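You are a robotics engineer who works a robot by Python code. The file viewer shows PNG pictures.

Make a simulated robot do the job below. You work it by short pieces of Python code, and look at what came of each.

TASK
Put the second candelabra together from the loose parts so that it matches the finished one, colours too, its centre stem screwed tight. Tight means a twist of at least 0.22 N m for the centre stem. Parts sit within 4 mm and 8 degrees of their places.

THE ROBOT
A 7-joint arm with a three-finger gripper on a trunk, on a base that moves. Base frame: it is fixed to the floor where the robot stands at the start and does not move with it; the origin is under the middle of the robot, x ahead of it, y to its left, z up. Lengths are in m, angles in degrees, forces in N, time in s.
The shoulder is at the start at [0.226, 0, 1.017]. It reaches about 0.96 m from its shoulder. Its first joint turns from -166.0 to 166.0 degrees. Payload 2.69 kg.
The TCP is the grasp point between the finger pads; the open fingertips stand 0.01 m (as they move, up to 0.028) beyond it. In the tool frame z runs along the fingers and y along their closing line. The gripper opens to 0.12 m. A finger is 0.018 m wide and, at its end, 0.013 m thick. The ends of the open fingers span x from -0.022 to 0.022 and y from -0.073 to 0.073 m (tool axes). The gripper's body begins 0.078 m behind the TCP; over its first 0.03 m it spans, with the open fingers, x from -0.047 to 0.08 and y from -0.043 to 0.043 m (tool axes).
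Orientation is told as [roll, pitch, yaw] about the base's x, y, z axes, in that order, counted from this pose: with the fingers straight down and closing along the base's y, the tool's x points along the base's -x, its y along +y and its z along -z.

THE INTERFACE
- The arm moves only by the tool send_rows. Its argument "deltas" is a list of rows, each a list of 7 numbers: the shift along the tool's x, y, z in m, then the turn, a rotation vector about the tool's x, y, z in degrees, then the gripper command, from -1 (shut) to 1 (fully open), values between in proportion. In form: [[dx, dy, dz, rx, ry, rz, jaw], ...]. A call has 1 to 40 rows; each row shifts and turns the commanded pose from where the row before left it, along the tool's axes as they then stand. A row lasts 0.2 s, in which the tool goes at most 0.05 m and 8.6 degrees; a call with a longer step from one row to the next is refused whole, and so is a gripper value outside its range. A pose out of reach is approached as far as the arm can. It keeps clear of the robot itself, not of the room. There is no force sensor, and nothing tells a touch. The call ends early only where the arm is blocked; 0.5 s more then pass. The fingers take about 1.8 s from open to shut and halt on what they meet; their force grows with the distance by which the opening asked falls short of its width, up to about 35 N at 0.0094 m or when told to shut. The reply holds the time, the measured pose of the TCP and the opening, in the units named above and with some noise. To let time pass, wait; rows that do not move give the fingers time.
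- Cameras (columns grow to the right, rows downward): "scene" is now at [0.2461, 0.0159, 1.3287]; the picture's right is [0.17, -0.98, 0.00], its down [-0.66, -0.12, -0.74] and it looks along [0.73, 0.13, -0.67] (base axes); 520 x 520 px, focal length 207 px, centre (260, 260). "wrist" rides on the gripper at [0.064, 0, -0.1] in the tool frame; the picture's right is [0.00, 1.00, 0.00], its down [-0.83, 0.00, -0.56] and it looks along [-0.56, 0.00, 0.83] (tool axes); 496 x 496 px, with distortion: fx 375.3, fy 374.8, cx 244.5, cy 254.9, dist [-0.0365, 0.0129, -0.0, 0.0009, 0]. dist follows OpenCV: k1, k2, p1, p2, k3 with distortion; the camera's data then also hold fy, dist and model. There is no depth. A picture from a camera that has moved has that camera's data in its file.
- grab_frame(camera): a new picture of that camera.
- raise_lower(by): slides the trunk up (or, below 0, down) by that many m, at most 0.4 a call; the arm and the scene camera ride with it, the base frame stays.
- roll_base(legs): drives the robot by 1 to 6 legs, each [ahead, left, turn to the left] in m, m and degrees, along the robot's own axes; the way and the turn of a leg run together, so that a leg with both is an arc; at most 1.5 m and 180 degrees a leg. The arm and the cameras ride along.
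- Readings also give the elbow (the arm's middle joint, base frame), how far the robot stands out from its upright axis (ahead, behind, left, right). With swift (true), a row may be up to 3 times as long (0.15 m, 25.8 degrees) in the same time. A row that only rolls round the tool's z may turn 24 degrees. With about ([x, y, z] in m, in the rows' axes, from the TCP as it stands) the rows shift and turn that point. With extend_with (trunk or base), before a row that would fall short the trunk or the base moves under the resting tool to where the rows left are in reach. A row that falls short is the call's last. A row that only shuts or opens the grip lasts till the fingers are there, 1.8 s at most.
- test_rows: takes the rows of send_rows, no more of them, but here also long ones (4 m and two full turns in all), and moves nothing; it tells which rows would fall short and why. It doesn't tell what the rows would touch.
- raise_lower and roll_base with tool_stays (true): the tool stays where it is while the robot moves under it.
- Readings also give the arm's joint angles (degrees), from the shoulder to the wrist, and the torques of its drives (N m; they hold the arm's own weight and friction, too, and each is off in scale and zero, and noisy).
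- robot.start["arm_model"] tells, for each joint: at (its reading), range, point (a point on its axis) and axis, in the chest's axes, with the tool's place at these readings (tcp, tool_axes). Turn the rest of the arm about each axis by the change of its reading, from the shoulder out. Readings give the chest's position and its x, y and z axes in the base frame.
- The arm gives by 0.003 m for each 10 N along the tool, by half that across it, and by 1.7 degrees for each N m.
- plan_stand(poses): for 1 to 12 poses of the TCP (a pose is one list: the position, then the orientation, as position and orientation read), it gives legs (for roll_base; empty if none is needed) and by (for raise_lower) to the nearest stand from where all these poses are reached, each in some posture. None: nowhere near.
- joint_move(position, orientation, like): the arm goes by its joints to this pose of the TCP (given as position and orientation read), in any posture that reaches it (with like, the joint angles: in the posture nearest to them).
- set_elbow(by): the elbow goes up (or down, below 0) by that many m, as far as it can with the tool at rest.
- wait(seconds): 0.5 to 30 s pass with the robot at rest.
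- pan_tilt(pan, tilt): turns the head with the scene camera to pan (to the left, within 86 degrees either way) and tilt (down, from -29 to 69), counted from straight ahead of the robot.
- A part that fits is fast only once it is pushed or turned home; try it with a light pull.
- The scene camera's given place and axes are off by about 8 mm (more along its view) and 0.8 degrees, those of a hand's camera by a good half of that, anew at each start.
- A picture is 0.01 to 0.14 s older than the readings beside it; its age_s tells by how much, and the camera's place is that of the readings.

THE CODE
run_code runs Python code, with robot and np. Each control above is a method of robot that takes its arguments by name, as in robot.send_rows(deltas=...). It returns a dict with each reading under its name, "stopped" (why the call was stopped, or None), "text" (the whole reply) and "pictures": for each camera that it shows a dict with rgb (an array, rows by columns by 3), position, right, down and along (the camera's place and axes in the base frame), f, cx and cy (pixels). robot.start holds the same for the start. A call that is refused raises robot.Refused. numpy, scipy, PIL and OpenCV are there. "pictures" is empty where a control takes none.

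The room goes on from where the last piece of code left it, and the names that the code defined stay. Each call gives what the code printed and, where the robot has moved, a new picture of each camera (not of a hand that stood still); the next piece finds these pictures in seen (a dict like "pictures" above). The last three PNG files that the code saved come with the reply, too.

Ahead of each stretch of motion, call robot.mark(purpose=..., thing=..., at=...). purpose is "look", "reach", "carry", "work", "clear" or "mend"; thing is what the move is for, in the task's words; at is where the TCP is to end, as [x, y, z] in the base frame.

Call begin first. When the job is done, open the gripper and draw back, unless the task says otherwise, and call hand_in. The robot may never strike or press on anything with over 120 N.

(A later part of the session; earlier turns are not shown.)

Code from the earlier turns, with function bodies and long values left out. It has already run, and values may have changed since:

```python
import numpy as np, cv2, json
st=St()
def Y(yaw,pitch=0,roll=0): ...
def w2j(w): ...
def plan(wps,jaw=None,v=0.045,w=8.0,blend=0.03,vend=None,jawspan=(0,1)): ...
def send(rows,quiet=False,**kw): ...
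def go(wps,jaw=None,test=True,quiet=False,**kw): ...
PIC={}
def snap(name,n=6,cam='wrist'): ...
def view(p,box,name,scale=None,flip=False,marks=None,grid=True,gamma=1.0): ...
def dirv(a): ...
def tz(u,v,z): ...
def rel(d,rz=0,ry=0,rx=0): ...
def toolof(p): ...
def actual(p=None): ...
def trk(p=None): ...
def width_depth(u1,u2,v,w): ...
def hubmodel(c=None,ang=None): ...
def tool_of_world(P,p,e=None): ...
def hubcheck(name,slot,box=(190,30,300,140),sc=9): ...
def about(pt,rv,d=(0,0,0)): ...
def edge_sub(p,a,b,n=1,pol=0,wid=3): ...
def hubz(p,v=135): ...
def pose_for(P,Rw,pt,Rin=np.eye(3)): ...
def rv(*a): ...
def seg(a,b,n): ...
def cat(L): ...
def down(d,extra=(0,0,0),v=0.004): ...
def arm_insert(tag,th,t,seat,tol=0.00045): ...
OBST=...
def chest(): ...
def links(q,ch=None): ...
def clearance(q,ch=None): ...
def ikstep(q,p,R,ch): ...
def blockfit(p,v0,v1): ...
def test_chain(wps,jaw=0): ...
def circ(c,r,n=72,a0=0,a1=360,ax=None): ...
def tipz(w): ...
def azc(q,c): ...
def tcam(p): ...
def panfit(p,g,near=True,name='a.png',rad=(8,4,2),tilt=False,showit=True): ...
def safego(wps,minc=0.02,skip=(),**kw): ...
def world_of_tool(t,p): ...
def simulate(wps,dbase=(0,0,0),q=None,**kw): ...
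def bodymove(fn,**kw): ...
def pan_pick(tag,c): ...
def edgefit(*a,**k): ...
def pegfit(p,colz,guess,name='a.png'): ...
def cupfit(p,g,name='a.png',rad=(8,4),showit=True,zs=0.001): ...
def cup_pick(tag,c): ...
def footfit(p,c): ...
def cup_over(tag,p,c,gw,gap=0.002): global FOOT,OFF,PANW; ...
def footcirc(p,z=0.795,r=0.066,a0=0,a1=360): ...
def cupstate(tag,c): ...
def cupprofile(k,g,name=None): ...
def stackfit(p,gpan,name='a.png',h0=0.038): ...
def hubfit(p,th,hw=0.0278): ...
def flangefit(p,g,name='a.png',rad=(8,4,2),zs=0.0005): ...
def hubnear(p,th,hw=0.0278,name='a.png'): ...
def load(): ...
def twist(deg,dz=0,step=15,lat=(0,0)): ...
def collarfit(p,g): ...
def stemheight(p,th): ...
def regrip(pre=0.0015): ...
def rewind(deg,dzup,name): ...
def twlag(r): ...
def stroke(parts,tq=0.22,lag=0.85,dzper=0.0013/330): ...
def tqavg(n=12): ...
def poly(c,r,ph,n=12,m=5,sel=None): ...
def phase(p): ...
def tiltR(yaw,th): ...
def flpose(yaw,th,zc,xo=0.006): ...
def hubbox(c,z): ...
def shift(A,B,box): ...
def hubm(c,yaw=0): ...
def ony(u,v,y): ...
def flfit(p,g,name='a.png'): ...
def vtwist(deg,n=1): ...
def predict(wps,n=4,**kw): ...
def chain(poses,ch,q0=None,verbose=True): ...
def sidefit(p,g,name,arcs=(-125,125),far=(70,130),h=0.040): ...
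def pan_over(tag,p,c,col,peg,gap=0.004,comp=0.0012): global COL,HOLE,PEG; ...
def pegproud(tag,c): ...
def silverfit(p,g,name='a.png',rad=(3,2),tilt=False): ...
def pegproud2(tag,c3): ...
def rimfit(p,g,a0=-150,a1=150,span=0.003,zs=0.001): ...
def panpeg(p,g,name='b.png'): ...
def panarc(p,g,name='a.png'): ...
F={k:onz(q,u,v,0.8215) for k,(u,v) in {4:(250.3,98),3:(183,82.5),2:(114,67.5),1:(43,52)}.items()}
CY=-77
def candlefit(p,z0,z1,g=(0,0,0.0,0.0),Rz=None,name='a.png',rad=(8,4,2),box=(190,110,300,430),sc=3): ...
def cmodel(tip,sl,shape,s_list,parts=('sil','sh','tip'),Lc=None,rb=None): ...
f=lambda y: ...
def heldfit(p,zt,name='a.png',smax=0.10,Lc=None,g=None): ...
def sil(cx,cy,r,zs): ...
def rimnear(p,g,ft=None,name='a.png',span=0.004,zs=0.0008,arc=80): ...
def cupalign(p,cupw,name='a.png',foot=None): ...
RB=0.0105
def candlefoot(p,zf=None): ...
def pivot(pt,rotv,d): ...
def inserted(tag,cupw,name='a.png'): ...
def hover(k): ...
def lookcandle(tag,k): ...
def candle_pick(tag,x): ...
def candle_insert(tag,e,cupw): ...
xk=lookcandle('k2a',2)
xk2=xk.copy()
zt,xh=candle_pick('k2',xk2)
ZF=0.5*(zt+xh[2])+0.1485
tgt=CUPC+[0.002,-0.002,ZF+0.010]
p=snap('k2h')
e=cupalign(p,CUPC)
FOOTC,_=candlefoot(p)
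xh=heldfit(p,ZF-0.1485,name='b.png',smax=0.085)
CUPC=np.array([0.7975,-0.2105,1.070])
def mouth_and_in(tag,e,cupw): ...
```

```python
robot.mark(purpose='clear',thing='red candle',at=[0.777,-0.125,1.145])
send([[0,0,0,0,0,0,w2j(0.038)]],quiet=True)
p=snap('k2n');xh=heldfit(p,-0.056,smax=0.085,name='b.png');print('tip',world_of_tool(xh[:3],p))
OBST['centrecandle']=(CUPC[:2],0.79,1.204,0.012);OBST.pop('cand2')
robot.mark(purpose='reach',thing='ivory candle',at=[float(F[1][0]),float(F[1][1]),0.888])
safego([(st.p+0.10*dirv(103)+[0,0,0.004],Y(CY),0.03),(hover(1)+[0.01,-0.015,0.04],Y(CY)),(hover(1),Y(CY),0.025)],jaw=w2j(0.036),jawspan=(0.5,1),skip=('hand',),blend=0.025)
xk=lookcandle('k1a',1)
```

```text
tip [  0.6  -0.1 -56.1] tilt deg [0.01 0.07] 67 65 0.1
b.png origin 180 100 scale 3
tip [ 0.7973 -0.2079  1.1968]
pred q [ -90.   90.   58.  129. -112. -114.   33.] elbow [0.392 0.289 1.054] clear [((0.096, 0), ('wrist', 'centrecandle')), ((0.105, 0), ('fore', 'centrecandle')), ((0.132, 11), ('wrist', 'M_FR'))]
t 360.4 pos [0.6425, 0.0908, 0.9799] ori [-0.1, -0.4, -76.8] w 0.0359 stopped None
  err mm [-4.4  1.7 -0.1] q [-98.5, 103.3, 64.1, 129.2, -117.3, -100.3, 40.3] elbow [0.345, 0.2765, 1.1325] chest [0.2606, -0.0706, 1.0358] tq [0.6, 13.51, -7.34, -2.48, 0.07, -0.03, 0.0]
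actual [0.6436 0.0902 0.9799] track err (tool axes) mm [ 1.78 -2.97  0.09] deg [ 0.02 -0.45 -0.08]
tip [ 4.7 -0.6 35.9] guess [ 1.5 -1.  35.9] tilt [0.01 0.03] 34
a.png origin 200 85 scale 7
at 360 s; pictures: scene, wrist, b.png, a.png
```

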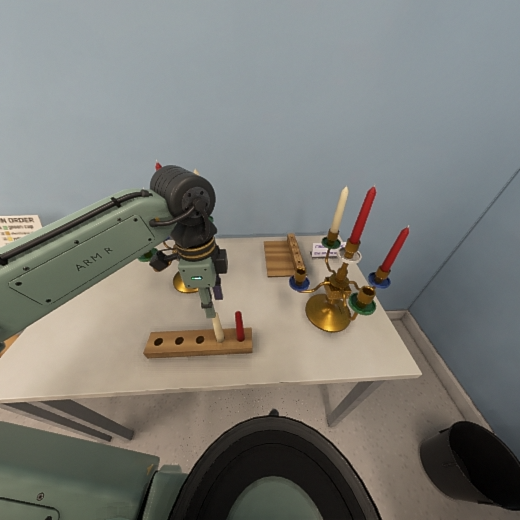

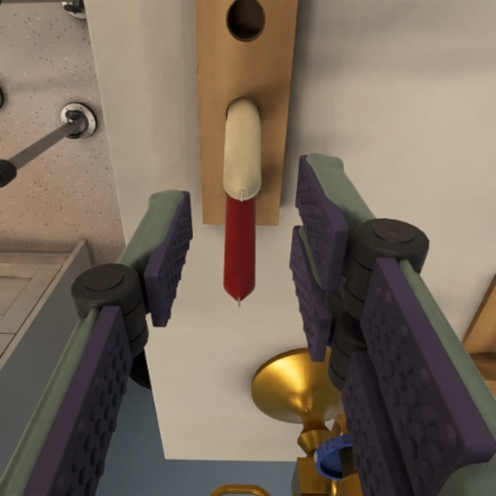

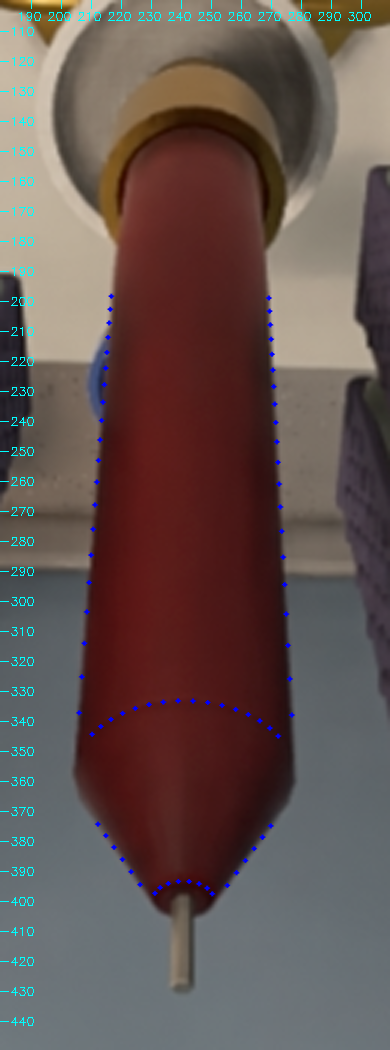

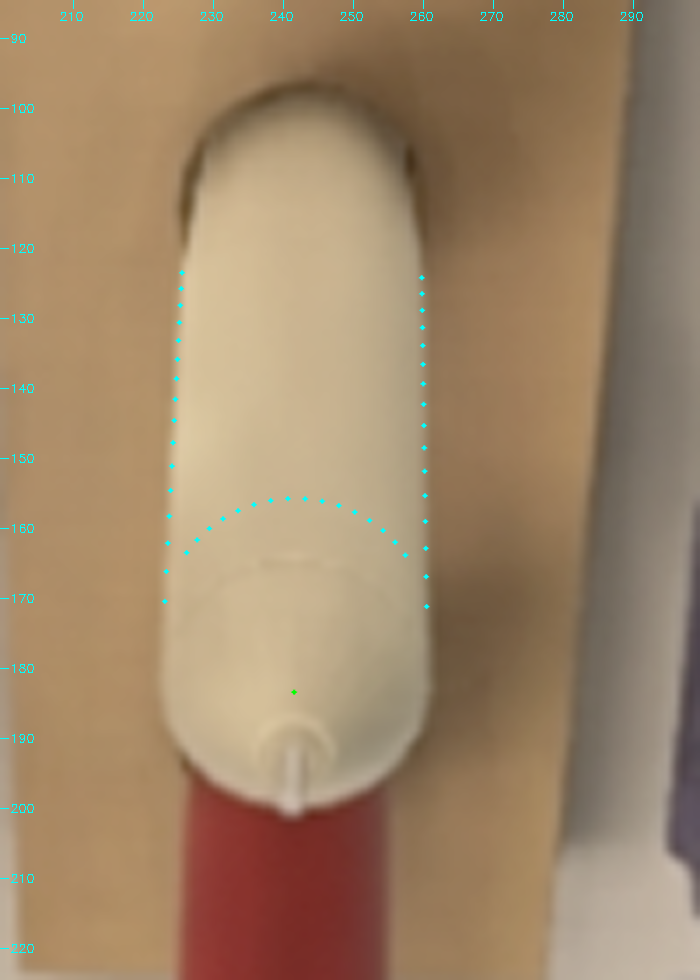

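```python
tp=tz(241.7,192.3,xk[2]);print(tp)
xk2=xk.copy();xk2[:3]=tp+[-0.0005,0.0003,0.001]
zt,xh=candle_pick('k1',xk2)
ZF=0.5*(zt+xh[2])+0.1485;print('ZF',ZF)
CUPF=np.array([0.688,-0.233,1.0245])
robot.mark(purpose='carry',thing='ivory candle',at=[0.688,-0.233,1.095])
tgt=CUPF+[0.002,-0.001,ZF+0.010]
safego([(st.p+[0,0,0.035],None,0.012),(st.p+[0.002,0,0.18],None),([0.668,-0.09,1.125],None),(tgt+[-0.006,0.04,0.008],None),(tgt,None,0.02)],skip=('hand',),blend=0.03)
p=snap('k1h');trk(p);e=cupalign(p,CUPF);FOOTC,_=candlefoot(p);xh=heldfit(p,ZF-0.1485,name='b.png',smax=0.085)
```

```text
[ 0.001  -0.0005  0.0359]
t 362.1 pos [0.6417, 0.0919, 0.8858] ori [-0.2, -0.4, -76.8] w 0.0315 stopped None
  err mm [-4.   1.4 -1.3] q [-99.3, 96.4, 77.0, 135.6, -104.1, -94.2, 39.1] elbow [0.3373, 0.2881, 1.0861] chest [0.2598, -0.0709, 1.0381] tq [-0.16, 13.27, -7.98, -0.93, 0.08, 0.04, 0.06]
actual [0.6427 0.0929 0.8865] track err (tool axes) mm [ 3.05 -2.37  0.61] deg [ 0.11 -0.35  0.03]
tip [  0.1  -0.3 -57.2] tilt deg [0.01 0.12] 71 71 0.11
b.png origin 180 100 scale 3
t 363.2 pos [0.6424, 0.0926, 0.8867] ori [-0.2, -0.4, -76.8] w 0.0179 stopped None
  err mm [-3.1  2.3 -0.4] q [-99.4, 96.4, 76.9, 135.7, -104.3, -94.3, 39.0] elbow [0.3373, 0.2881, 1.0861] chest [0.2598, -0.0709, 1.0381] tq [0.35, 13.73, -7.6, -1.28, 0.03, 0.05, 0.04]
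tip [  0.1  -1.  -56.9] tilt deg [-0.09  0.9 ] 63 52 0.22
b.png origin 180 100 scale 3
ZF 0.09144032266673113
pred q [ -42.  124.   61.  106. -132. -104.   -2.] elbow [0.596 0.098 1.254] clear [((0.1, 0), ('wrist', 'M_FR')), ((0.103, 0), ('wrist', 'cand1')), ((0.108, 0), ('wrist', 'cand0'))]
t 366.9 pos [0.6879, -0.2316, 1.1266] ori [-0.2, -0.4, -76.8] w 0.0179 stopped None
  err mm [-2.1  2.4  0.7] q [-39.7, 119.5, 57.6, 106.4, -129.4, -107.5, -5.3] elbow [0.6134, 0.0995, 1.2283] chest [0.2601, -0.07, 1.0374] tq [-0.12, 12.64, -7.08, -4.12, 0.03, 0.03, 0.03]
actual [ 0.6875 -0.2315  1.1263] track err (tool axes) mm [ 3.02 -1.86 -0.34] deg [ 0.15 -0.34 -0.09]
pan [ -2.    1.4 142.9] 114 0.1 cup z by pan 103.4 by pose 101.8
foot [-2.09  1.13] 0.09144032266673113 40 0.12
cup rim in tool [ -0.7    1.05 102.59] guess [ -2.    1.4 102.6] 55 0.13
a.png origin 195 85 scale 10
rim - foot [ 1.39 -0.08 11.15] cup world [ 0.6886 -0.2326  1.0237]
foot [-2.09  1.13] 0.09144032266673113 40 0.12
tip [ -0.3  -1.  -56.6] tilt deg [0.18 0.92] 62 48 0.21
b.png origin 180 100 scale 3
at 367 s; pictures: scene, wrist, a.png, b.png
```

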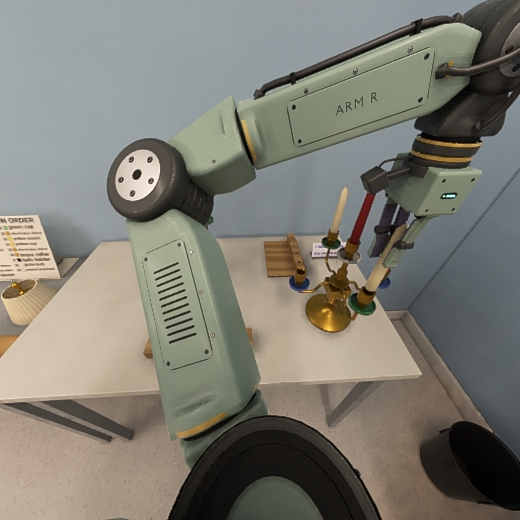

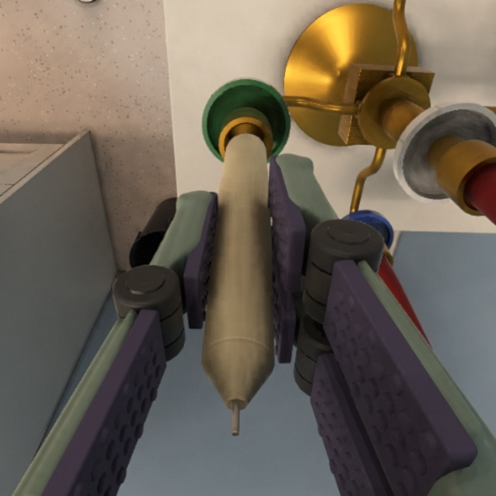

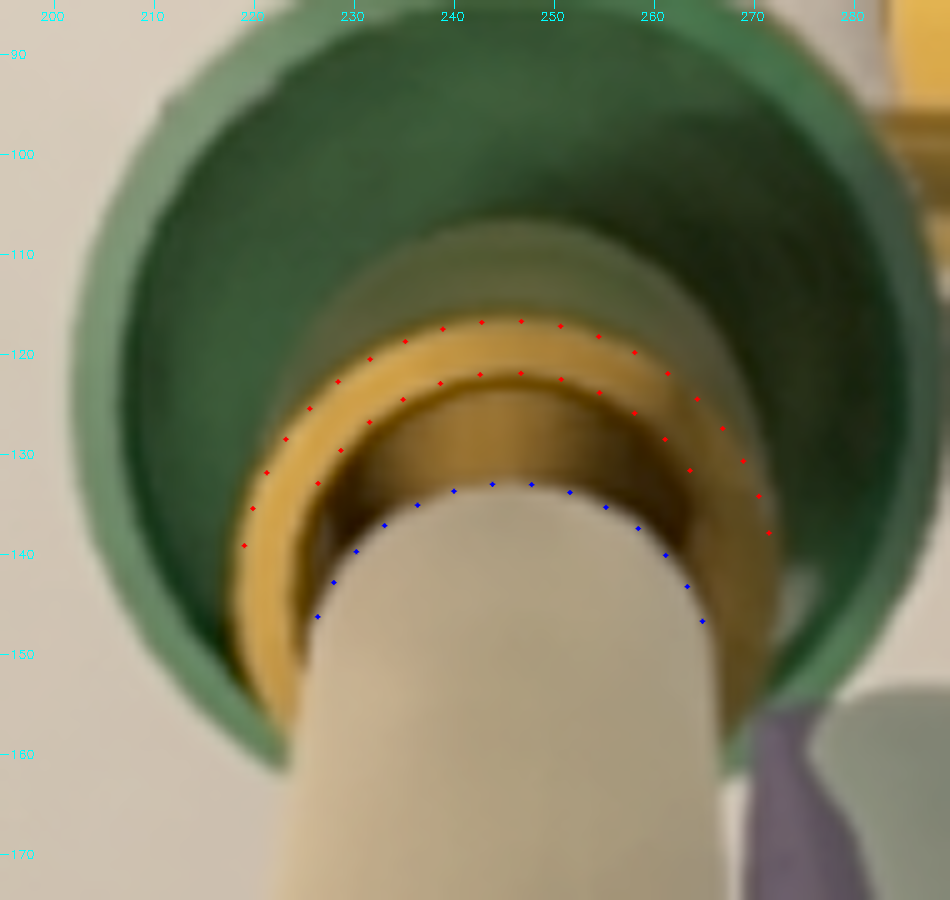

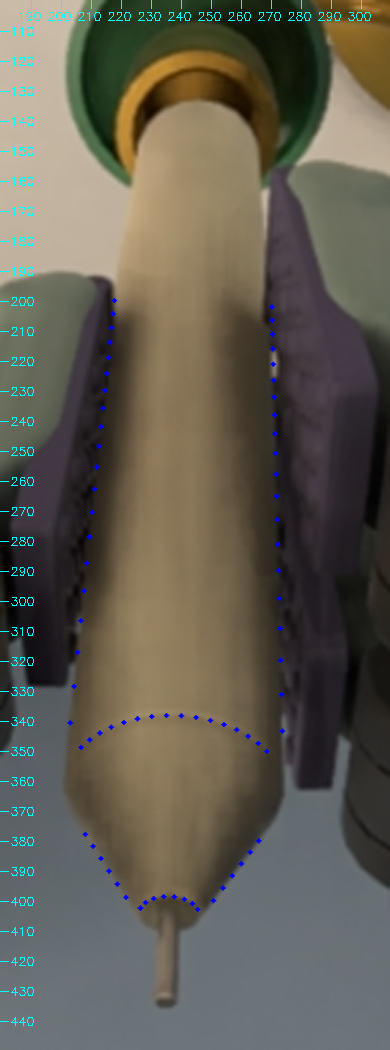

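```python
CUPF=np.array([0.6886,-0.2326,1.0238]);mouth_and_in('k1',e,CUPF)
```

```text
t 367.8 pos [0.6884, -0.2295, 1.1177] ori [-0.2, -0.4, -76.8] w 0.0179 stopped None
  err mm [-1.2  3.2 -0.1] q [-40.0, 118.7, 58.0, 107.7, -128.9, -106.9, -5.6] elbow [0.6175, 0.1023, 1.224] chest [0.2601, -0.07, 1.0374] tq [0.65, 12.38, -7.06, -4.06, -0.02, 0.02, 0.07]
actual [ 0.6878 -0.2306  1.1186] track err (tool axes) mm [ 2.47 -1.31 -0.85] deg [ 0.11 -0.39 -0.06]
pan [ -3.3   1.1 134.5] 115 0.09 cup z by pan 95.0 by pose 94.9
cup rim in tool [-2.17  0.79 94.94] guess [-3.3  1.1 94.9] 54 0.15
b.png origin 195 85 scale 10
rim - foot [-0.07 -0.34  3.5 ] cup world [ 0.689  -0.2332  1.0237]
t 368.9 pos [0.6865, -0.2301, 1.1079] ori [-0.2, -0.4, -76.8] w 0.0179 stopped None
  err mm [-2.8  2.7  0.6] q [-40.2, 117.8, 58.5, 109.1, -128.2, -106.0, -6.0] elbow [0.6174, 0.1049, 1.2203] chest [0.2601, -0.07, 1.0374] tq [0.14, 12.97, -7.22, -3.85, 0.02, -0.14, 0.03]
actual [ 0.6878 -0.2309  1.1087] track err (tool axes) mm [ 2.18 -1.07 -1.37] deg [ 0.19 -0.49 -0.13]
inserted 6.6 J2 12.38 12.97
t 370.2 pos [0.687, -0.2314, 1.0936] ori [-0.2, -0.5, -76.8] w 0.0179 stopped None
  err mm [-2.3  1.4  2.9] q [-40.3, 116.5, 59.4, 111.2, -127.1, -104.8, -6.8] elbow [0.6178, 0.1098, 1.2128] chest [0.2598, -0.0699, 1.0376] tq [-0.24, 12.11, -6.06, -2.82, 0.13, -0.02, -0.05]
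actual [ 0.6859 -0.2309  1.0933] track err (tool axes) mm [ 2.62 -2.89 -2.65] deg [ 0.16 -0.54 -0.11]
tip [ -0.3  -1.  -56.6] tilt deg [0.18 0.9 ] 67 55 0.2
a.png origin 180 100 scale 3
inserted mm: by pan 21.1 by pose 22.4 tip world z 1.1499 [-0.24, 12.11, -6.06, -2.82, 0.13, -0.02, -0.05]
at 370 s; pictures: scene, wrist, b.png, a.png
```

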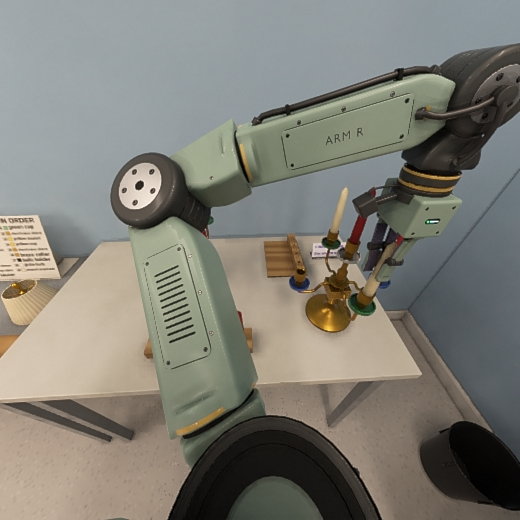

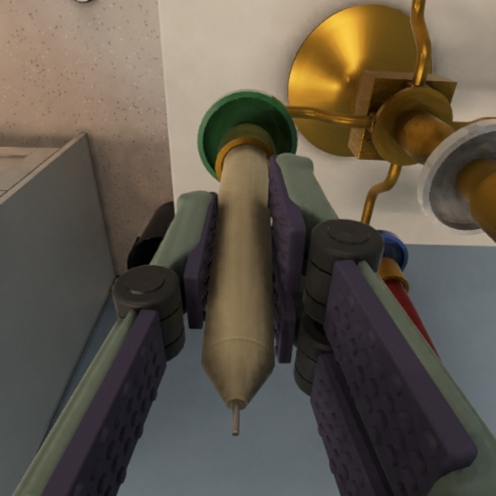

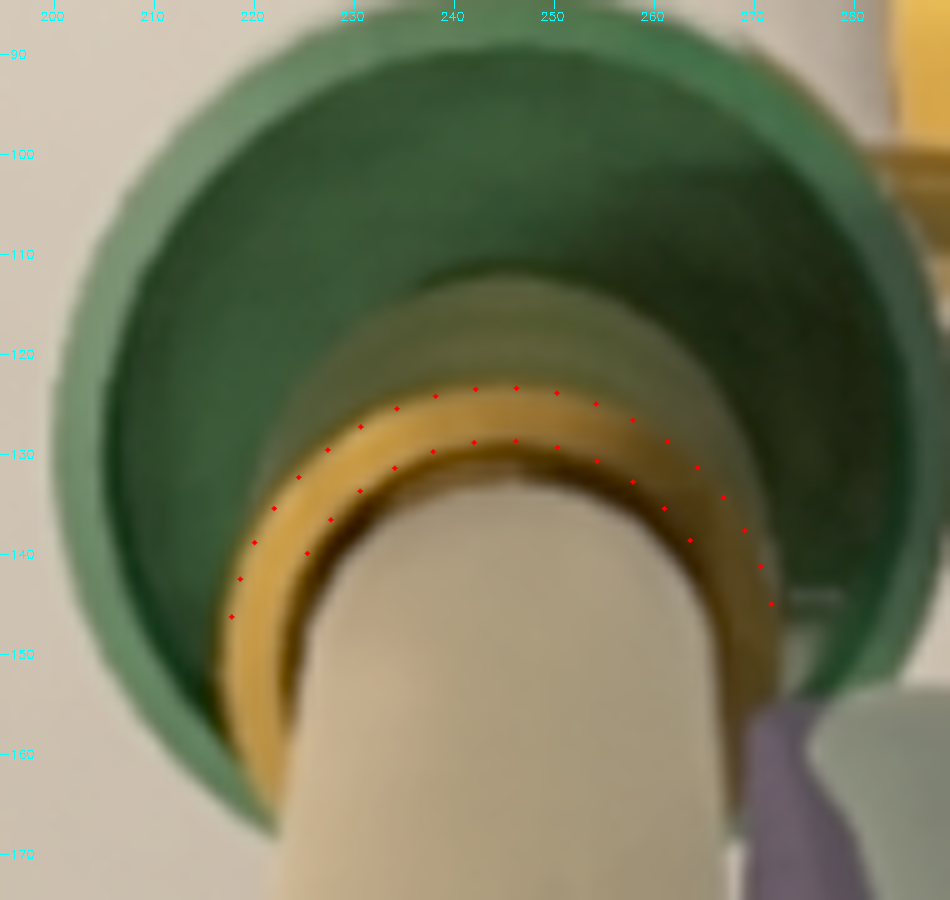

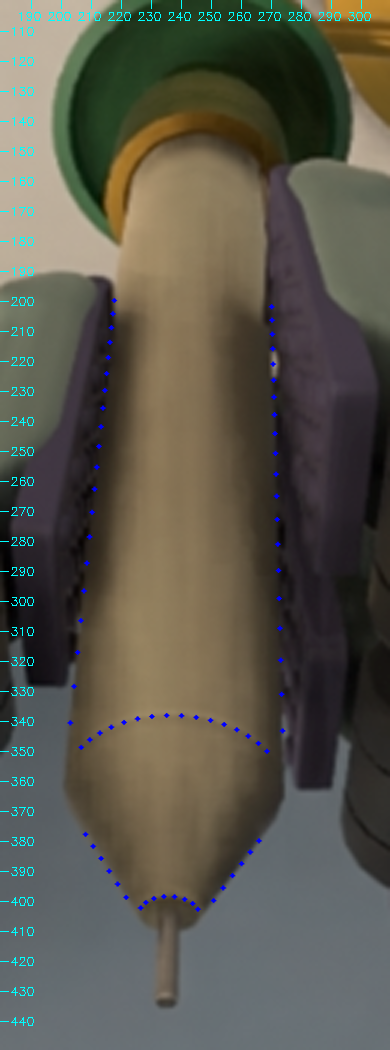

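```python
robot.mark(purpose='clear',thing='ivory candle',at=[0.667,-0.135,1.095])
send([[0,0,0,0,0,0,w2j(0.038)]],quiet=True)
p=snap('k1n');xh=heldfit(p,-0.0575,smax=0.085,name='b.png');print('tip',world_of_tool(xh[:3],p))
OBST['frontcandle']=(CUPF[:2],0.79,1.158,0.012);OBST.pop('cand1')
robot.mark(purpose='reach',thing='red candle',at=[float(F[0][0]),float(F[0][1]),0.888])
safego([(st.p+0.10*dirv(103)+[0,0,0.004],Y(CY),0.03),(hover(0)+[0.002,-0.015,0.04],Y(CY)),(hover(0),Y(CY),0.025)],jaw=w2j(0.036),jawspan=(0.5,1),skip=('hand',),blend=0.025)
xk=lookcandle('k0a',0)
```

```text
tip [ -0.6   0.2 -59.6] tilt deg [0.08 0.19] 72 67 0.12
b.png origin 180 100 scale 3
tip [ 0.6876 -0.2301  1.1515]
pred q [ -81.   90.   57.  131. -113. -115.   22.] elbow [0.448 0.281 1.053] clear [((0.083, 0), ('wrist', 'centrecandle')), ((0.094, 0), ('wrist', 'frontcandle')), ((0.101, 0), ('fore', 'centrecandle'))]
t 373.4 pos [0.6563, 0.0385, 0.9801] ori [-0.1, -0.3, -76.9] w 0.0361 stopped None
  err mm [-2.5  3.1  0.1] q [-89.9, 103.4, 63.3, 131.1, -118.2, -100.0, 29.7] elbow [0.3943, 0.2739, 1.1356] chest [0.26, -0.07, 1.0375] tq [0.43, 12.53, -6.99, -2.96, 0.07, 0.0, -0.09]
actual [0.6554 0.038  0.9802] track err (tool axes) mm [ 3.3  -2.74 -0.24] deg [ 0.11 -0.3  -0.08]
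tip [ 1.8 -1.9 36.2] guess [-0.1 -1.1 36.2] tilt [-0.01  0.06] 33
a.png origin 200 85 scale 7
at 373 s; pictures: scene, wrist, b.png, a.png
```

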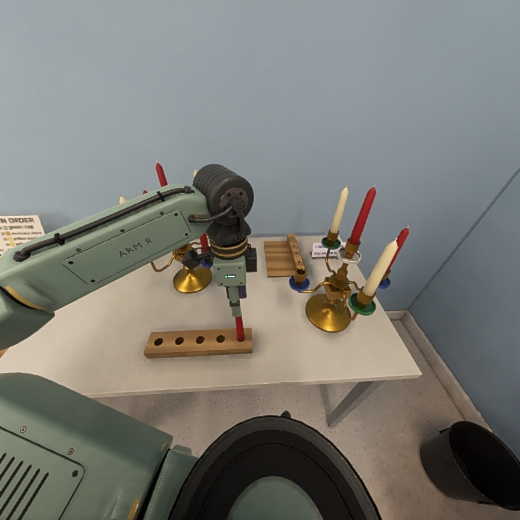

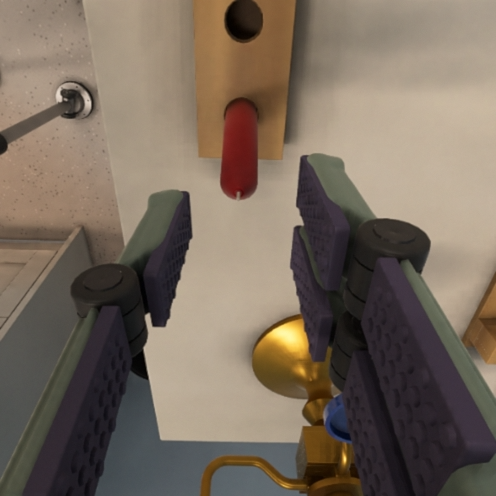

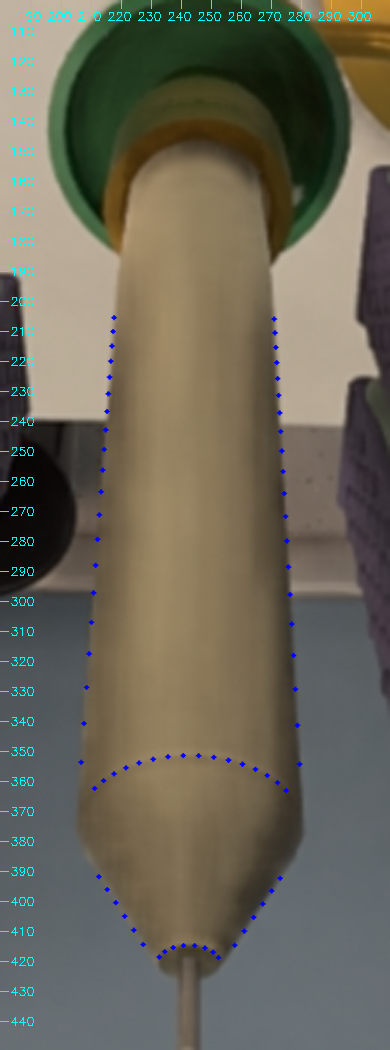

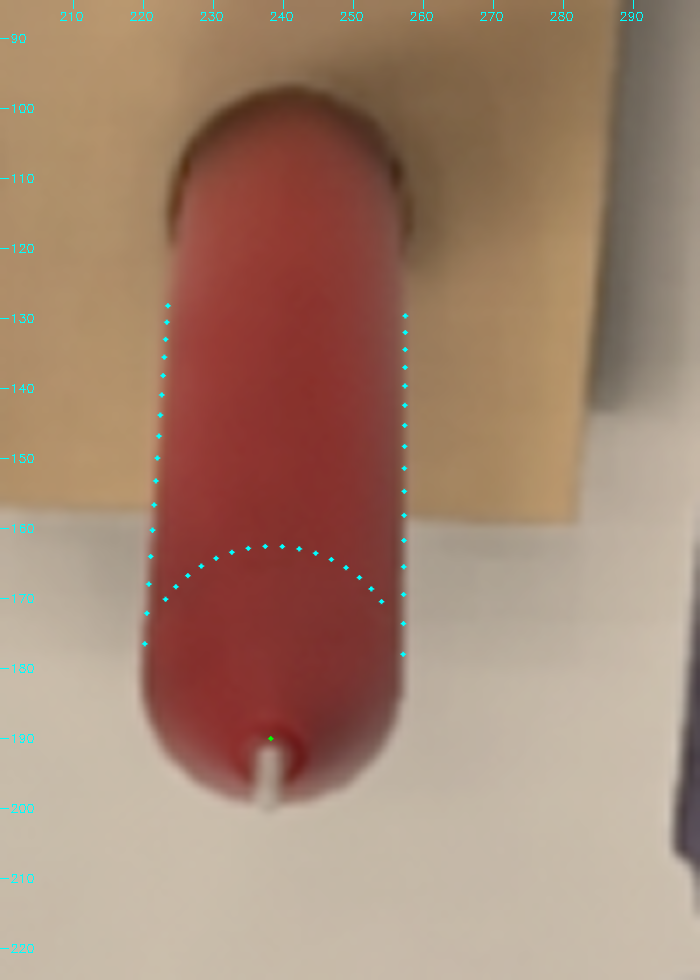

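```python
tp=tz(238.3,192.3,xk[2]);print(tp)
xk2=xk.copy();xk2[:3]=tp+[-0.0008,0.0005,0.001]
zt,xh=candle_pick('k0',xk2)
ZF=0.5*(zt+xh[2])+0.1485;print('ZF',ZF)
CUPL=np.array([0.7755,-0.1035,0.9765])
robot.mark(purpose='carry',thing='red candle',at=[0.7755,-0.1035,1.047])
tgt=CUPL+[0.002,-0.001,ZF+0.010]
safego([(st.p+[0,0,0.035],None,0.012),(st.p+[0.02,-0.01,0.15],None),(tgt+[-0.025,0.04,0.010],None),(tgt,None,0.02)],skip=('hand',),blend=0.03,minc=0.015)
p=snap('k0h');trk(p);e=cupalign(p,CUPL);FOOTC,_=candlefoot(p);xh=heldfit(p,ZF-0.1485,name='b.png',smax=0.085)
```

```text
[ 0.0008 -0.0018  0.0362]
t 375.1 pos [0.6544, 0.0379, 0.8872] ori [-0.1, -0.3, -76.9] w 0.0321 stopped None
  err mm [-2.2  1.9  0.4] q [-90.9, 96.9, 76.2, 137.9, -105.1, -93.8, 28.2] elbow [0.388, 0.285, 1.0884] chest [0.2601, -0.07, 1.0374] tq [0.05, 12.98, -7.81, -1.25, 0.05, -0.07, 0.04]
actual [0.654  0.0378 0.8865] track err (tool axes) mm [ 2.3  -2.14  0.27] deg [ 0.1  -0.26 -0.1 ]
tip [  0.4   0.2 -56. ] tilt deg [-0.07  0.08] 63 63 0.12
b.png origin 180 100 scale 3
t 376.3 pos [0.6544, 0.0379, 0.8872] ori [-0.1, -0.3, -76.9] w 0.0182 stopped None
  err mm [-2.4  1.7  0.4] q [-90.9, 96.9, 76.2, 137.9, -105.1, -93.8, 28.3] elbow [0.388, 0.285, 1.0884] chest [0.2601, -0.07, 1.0374] tq [0.28, 13.23, -7.37, -1.27, 0.05, -0.03, 0.04]
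tip [  0.6  -0.2 -56.4] tilt deg [0.4 0. ] 47 33 0.21
b.png origin 180 100 scale 3
ZF 0.09231431302762573
pred q [ -57.  120.   69.  103. -125. -101.   22.] elbow [0.555 0.167 1.228] clear [((0.071, 11), ('wrist', 'centrecandle')), ((0.091, 11), ('fore', 'centrecandle')), ((0.103, 0), ('wrist', 'cand0'))]
t 379.3 pos [0.7744, -0.1014, 1.0795] ori [-0.1, -0.3, -76.9] w 0.0182 stopped None
  err mm [-3.1  3.1  0.7] q [-56.8, 117.1, 66.8, 103.7, -122.9, -103.2, 20.0] elbow [0.5616, 0.1731, 1.213] chest [0.2601, -0.07, 1.0371] tq [-0.39, 14.34, -8.1, -3.11, -0.06, -0.06, -0.01]
actual [ 0.7765 -0.1023  1.0799] track err (tool axes) mm [ 2.41 -0.49 -1.05] deg [ 0.11 -0.41 -0.14]
pan [ -1.7  -1.2 143. ] 118 0.1 cup z by pan 103.5 by pose 103.4
foot [-1.55  0.48] 0.09231431302762573 40 0.12
cup rim in tool [ -0.48  -0.16 103.45] guess [ -1.7  -1.2 103.5] 57 0.11
a.png origin 195 85 scale 10
rim - foot [ 1.07 -0.65 11.14] cup world [ 0.7764 -0.1035  0.9764]
foot [-1.55  0.48] 0.09231431302762573 40 0.12
tip [  0.2  -0.3 -55.9] tilt deg [0.03 0.46] 54 48 0.28
b.png origin 180 100 scale 3
at 379 s; pictures: scene, wrist, a.png, b.png
```

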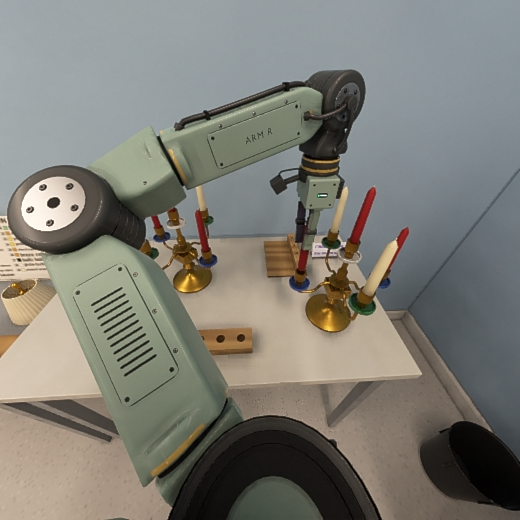

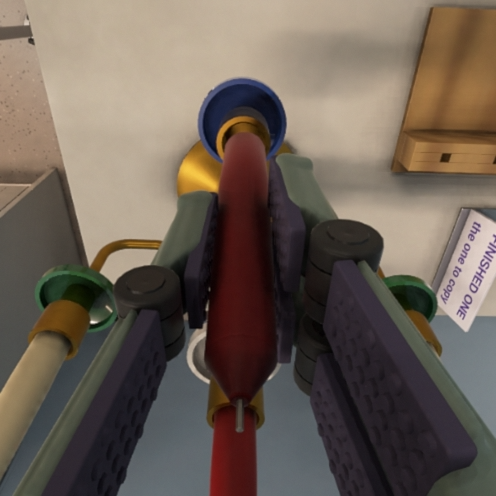

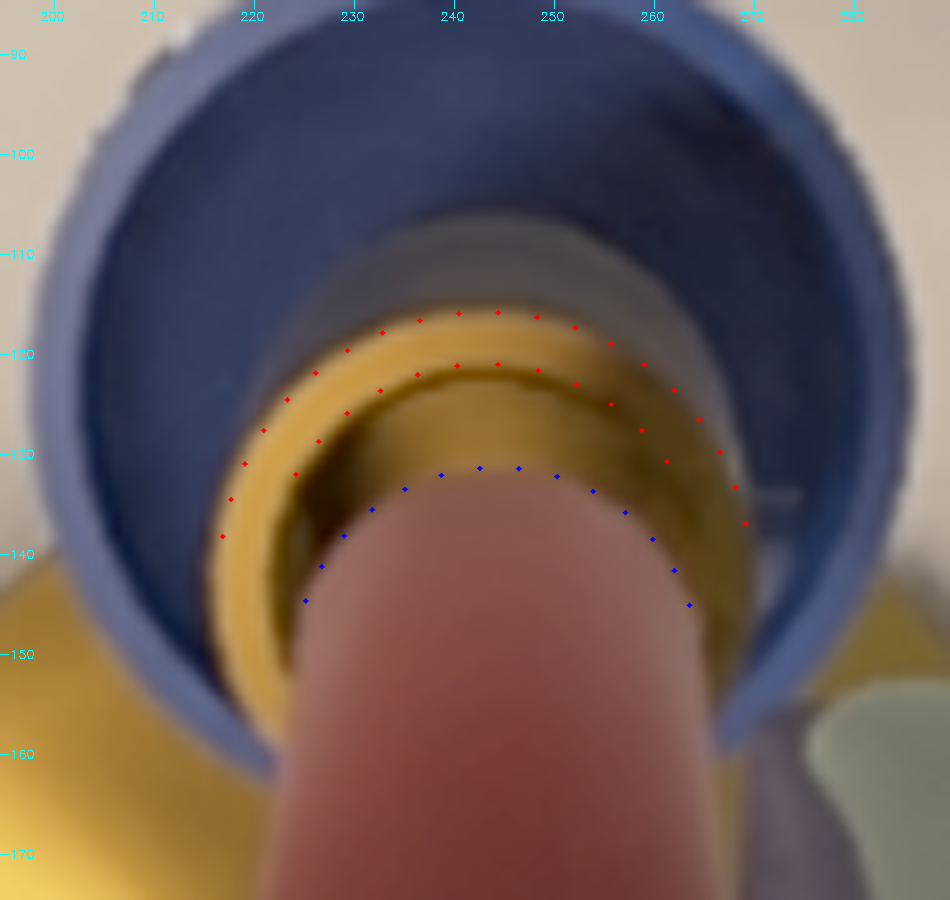

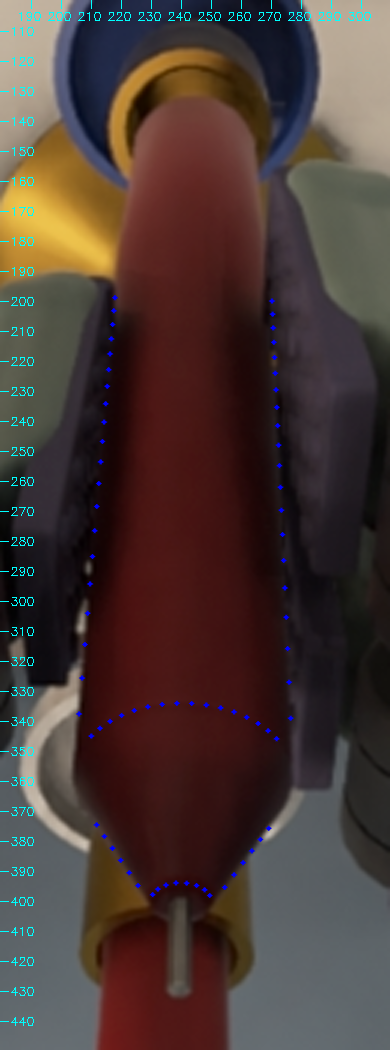

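```python
CUPL=np.array([0.776,-0.1035,0.9764]);mouth_and_in('k0',e,CUPL)
```

```text
t 380.2 pos [0.774, -0.102, 1.0722] ori [-0.1, -0.3, -76.9] w 0.0182 stopped None
  err mm [-2.6  1.6  1.5] q [-56.9, 116.4, 67.2, 104.9, -122.3, -102.5, 19.6] elbow [0.5633, 0.1758, 1.2084] chest [0.2601, -0.07, 1.0371] tq [0.7, 14.21, -8.15, -3.29, 0.05, 0.04, 0.03]
actual [ 0.7753 -0.1022  1.0704] track err (tool axes) mm [ 1.72 -1.01  0.25] deg [ 0.2  -0.38 -0.09]
pan [ -1.7  -0.2 134.6] 120 0.08 cup z by pan 95.1 by pose 94.0
cup rim in tool [-0.4   0.74 94.57] guess [-1.7 -0.2 94.6] 60 0.16
b.png origin 195 85 scale 10
rim - foot [1.14 0.26 2.25] cup world [ 0.7759 -0.1031  0.9759]
t 381.2 pos [0.7732, -0.1019, 1.0665] ori [-0.1, -0.4, -77.0] w 0.0182 stopped None
  err mm [-3.4  0.5  5.1] q [-57.1, 115.8, 67.4, 105.4, -121.9, -102.3, 19.5] elbow [0.5621, 0.1748, 1.2063] chest [0.2595, -0.0712, 1.0363] tq [-0.83, 12.29, -5.01, -1.5, 0.44, -0.15, 0.01]
actual [ 0.7738 -0.1008  1.0691] track err (tool axes) mm [ 2.19 -2.38 -7.69] deg [ 0.17 -0.55 -0.04]
inserted 0.2 J2 14.21 12.29
Traceback (most recent call last):
  File "code194", line 1, in <module>
    CUPL=np.array([0.776,-0.1035,0.9764]);mouth_and_in('k0',e,CUPL)
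                                          ~~~~~~~~~~~~^^^^^^^^^^^^^
  File "code188", line 5, in mouth_and_in
    candle_insert(tag,e,cupw)
    ~~~~~~~~~~~~~^^^^^^^^^^^^
  File "code184", line 6, in candle_insert
    if ins<0.005 or t1<t0-1.6: raise Exception('did not enter freely')
                               ^^^^^^^^^^^^^^^^^^^^^^^^^^^^^^^^^^^^^^^
Exception: did not enter freely
at 381 s; pictures: scene, wrist, b.png
```

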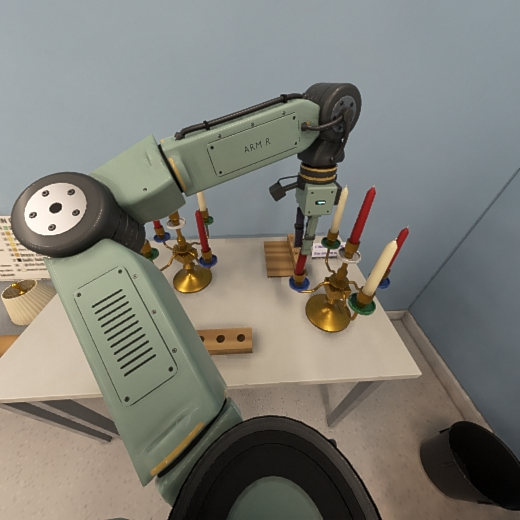

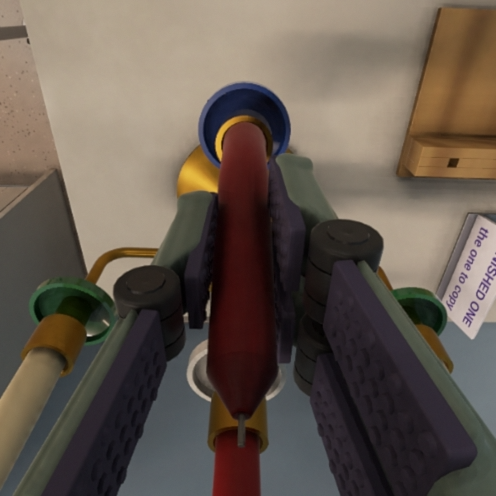

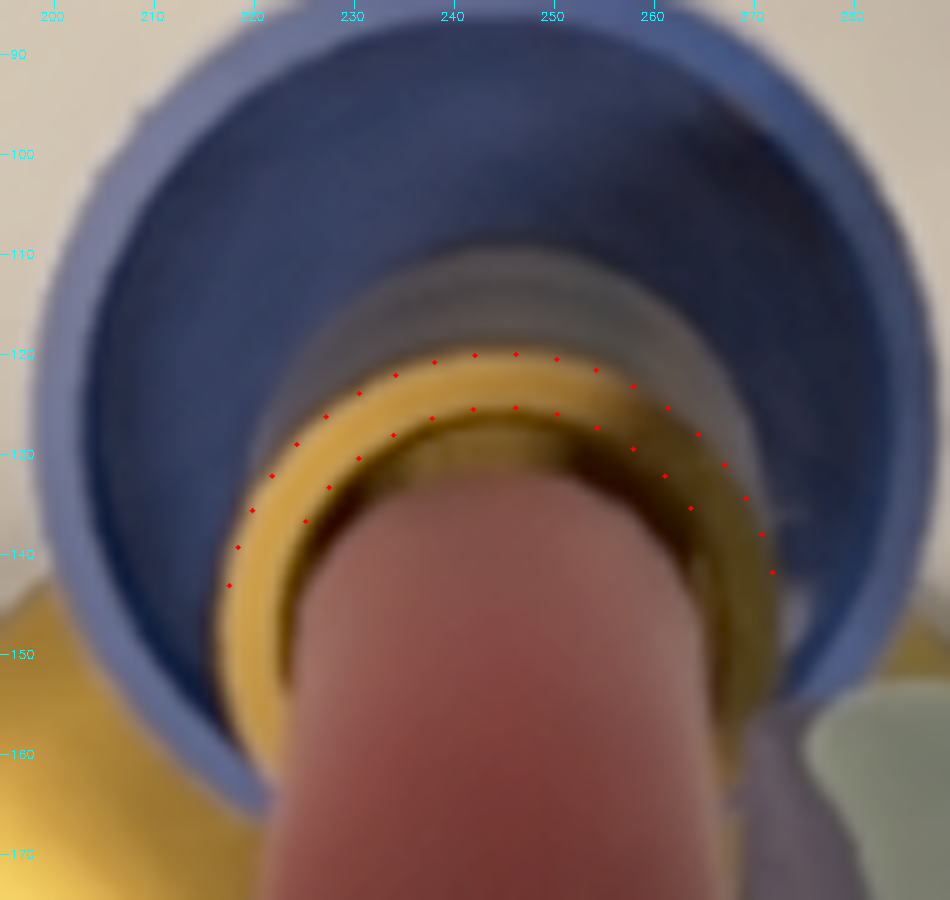

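```python
p=PIC['k0k'];view(p,(195,80,295,180),'a.png',9,gamma=0.7)
view(p,(180,100,310,460),'b.png',3,gamma=0.6)
x,inf=edgefit(tcam(p),lambda y:circ([y[0],y[1],ZF],RB,40,-70,70),[0.0025,0.0005],rad=(3,2,1.5));print(x,inf['inl'])
print(tz(241.5,414,ZF-0.1485))
pn,inf=rimfit(p,tool_of_world(CUPL,p)+[0,0,0.0395],-115,115);print(pn,world_of_tool(pn,p))
```

```text
a.png origin 195 80 scale 9
b.png origin 180 100 scale 3
[ 0.0037 -0.0001] 33
[-0.0039  0.0001 -0.0562]
[-0.0022  0.0003  0.1309] [ 0.7745 -0.1042  0.9382]
at 381 s; pictures: a.png, b.png
```

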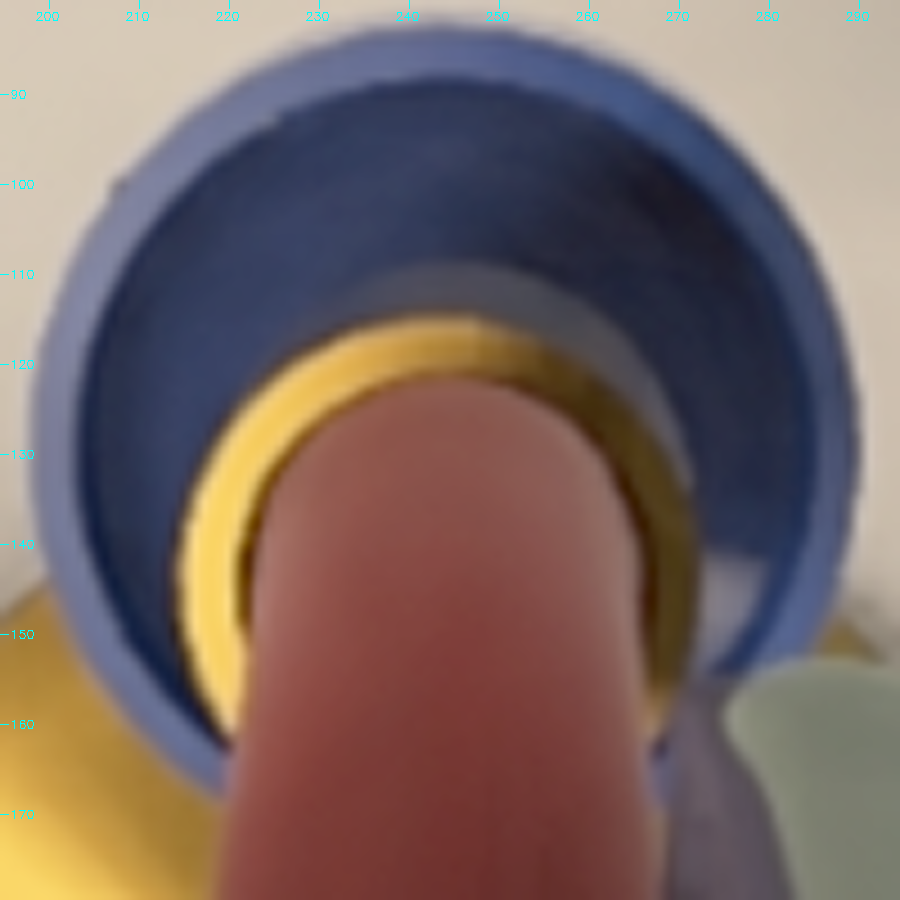

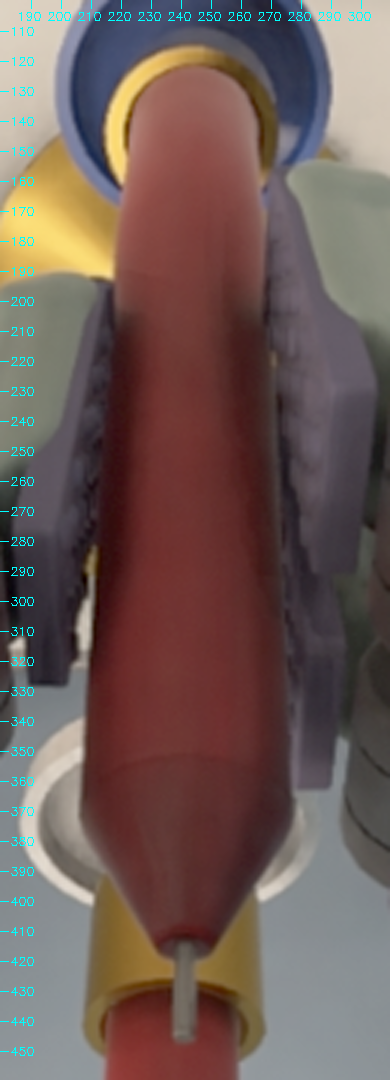

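```python
robot.mark(purpose='mend',thing='red candle',at=[0.776,-0.103,1.072])
go([rel([0,0,-0.011])],v=0.005);p=snap('k0m');trk(p);print(st.last['joint torques'])
view(p,(195,80,295,180),'b.png',9,gamma=0.7);view(p,(180,100,310,460),'c.png',3,gamma=0.6)
g=tool_of_world(CUPL,p);pn,inf=rimfit(p,g+[0,0,0.0395],-115,115);print(g,pn,world_of_tool(pn,p))
```

```text
t 382.4 pos [0.7735, -0.0993, 1.0719] ori [-0.1, -0.2, -76.9] w 0.0182 stopped None
  err mm [-3.1  3.1 -0.5] q [-57.4, 116.7, 67.2, 104.9, -122.5, -102.4, 20.0] elbow [0.559, 0.1783, 1.2111] chest [0.2605, -0.0702, 1.0367] tq [-0.01, 14.9, -8.32, -3.4, 0.1, 0.08, -0.03]
actual [ 0.7747 -0.0993  1.0735] track err (tool axes) mm [ 3.48 -1.15 -1.1 ] deg [ 0.15 -0.28 -0.01]
[-0.01, 14.9, -8.32, -3.4, 0.1, 0.08, -0.03]
b.png origin 195 80 scale 9
c.png origin 180 100 scale 3
[-0.0039  0.0006  0.0971] [-0.0041 -0.0006  0.1364] [ 0.7748 -0.1042  0.9371]
at 382 s; pictures: scene, wrist, b.png, c.png
```

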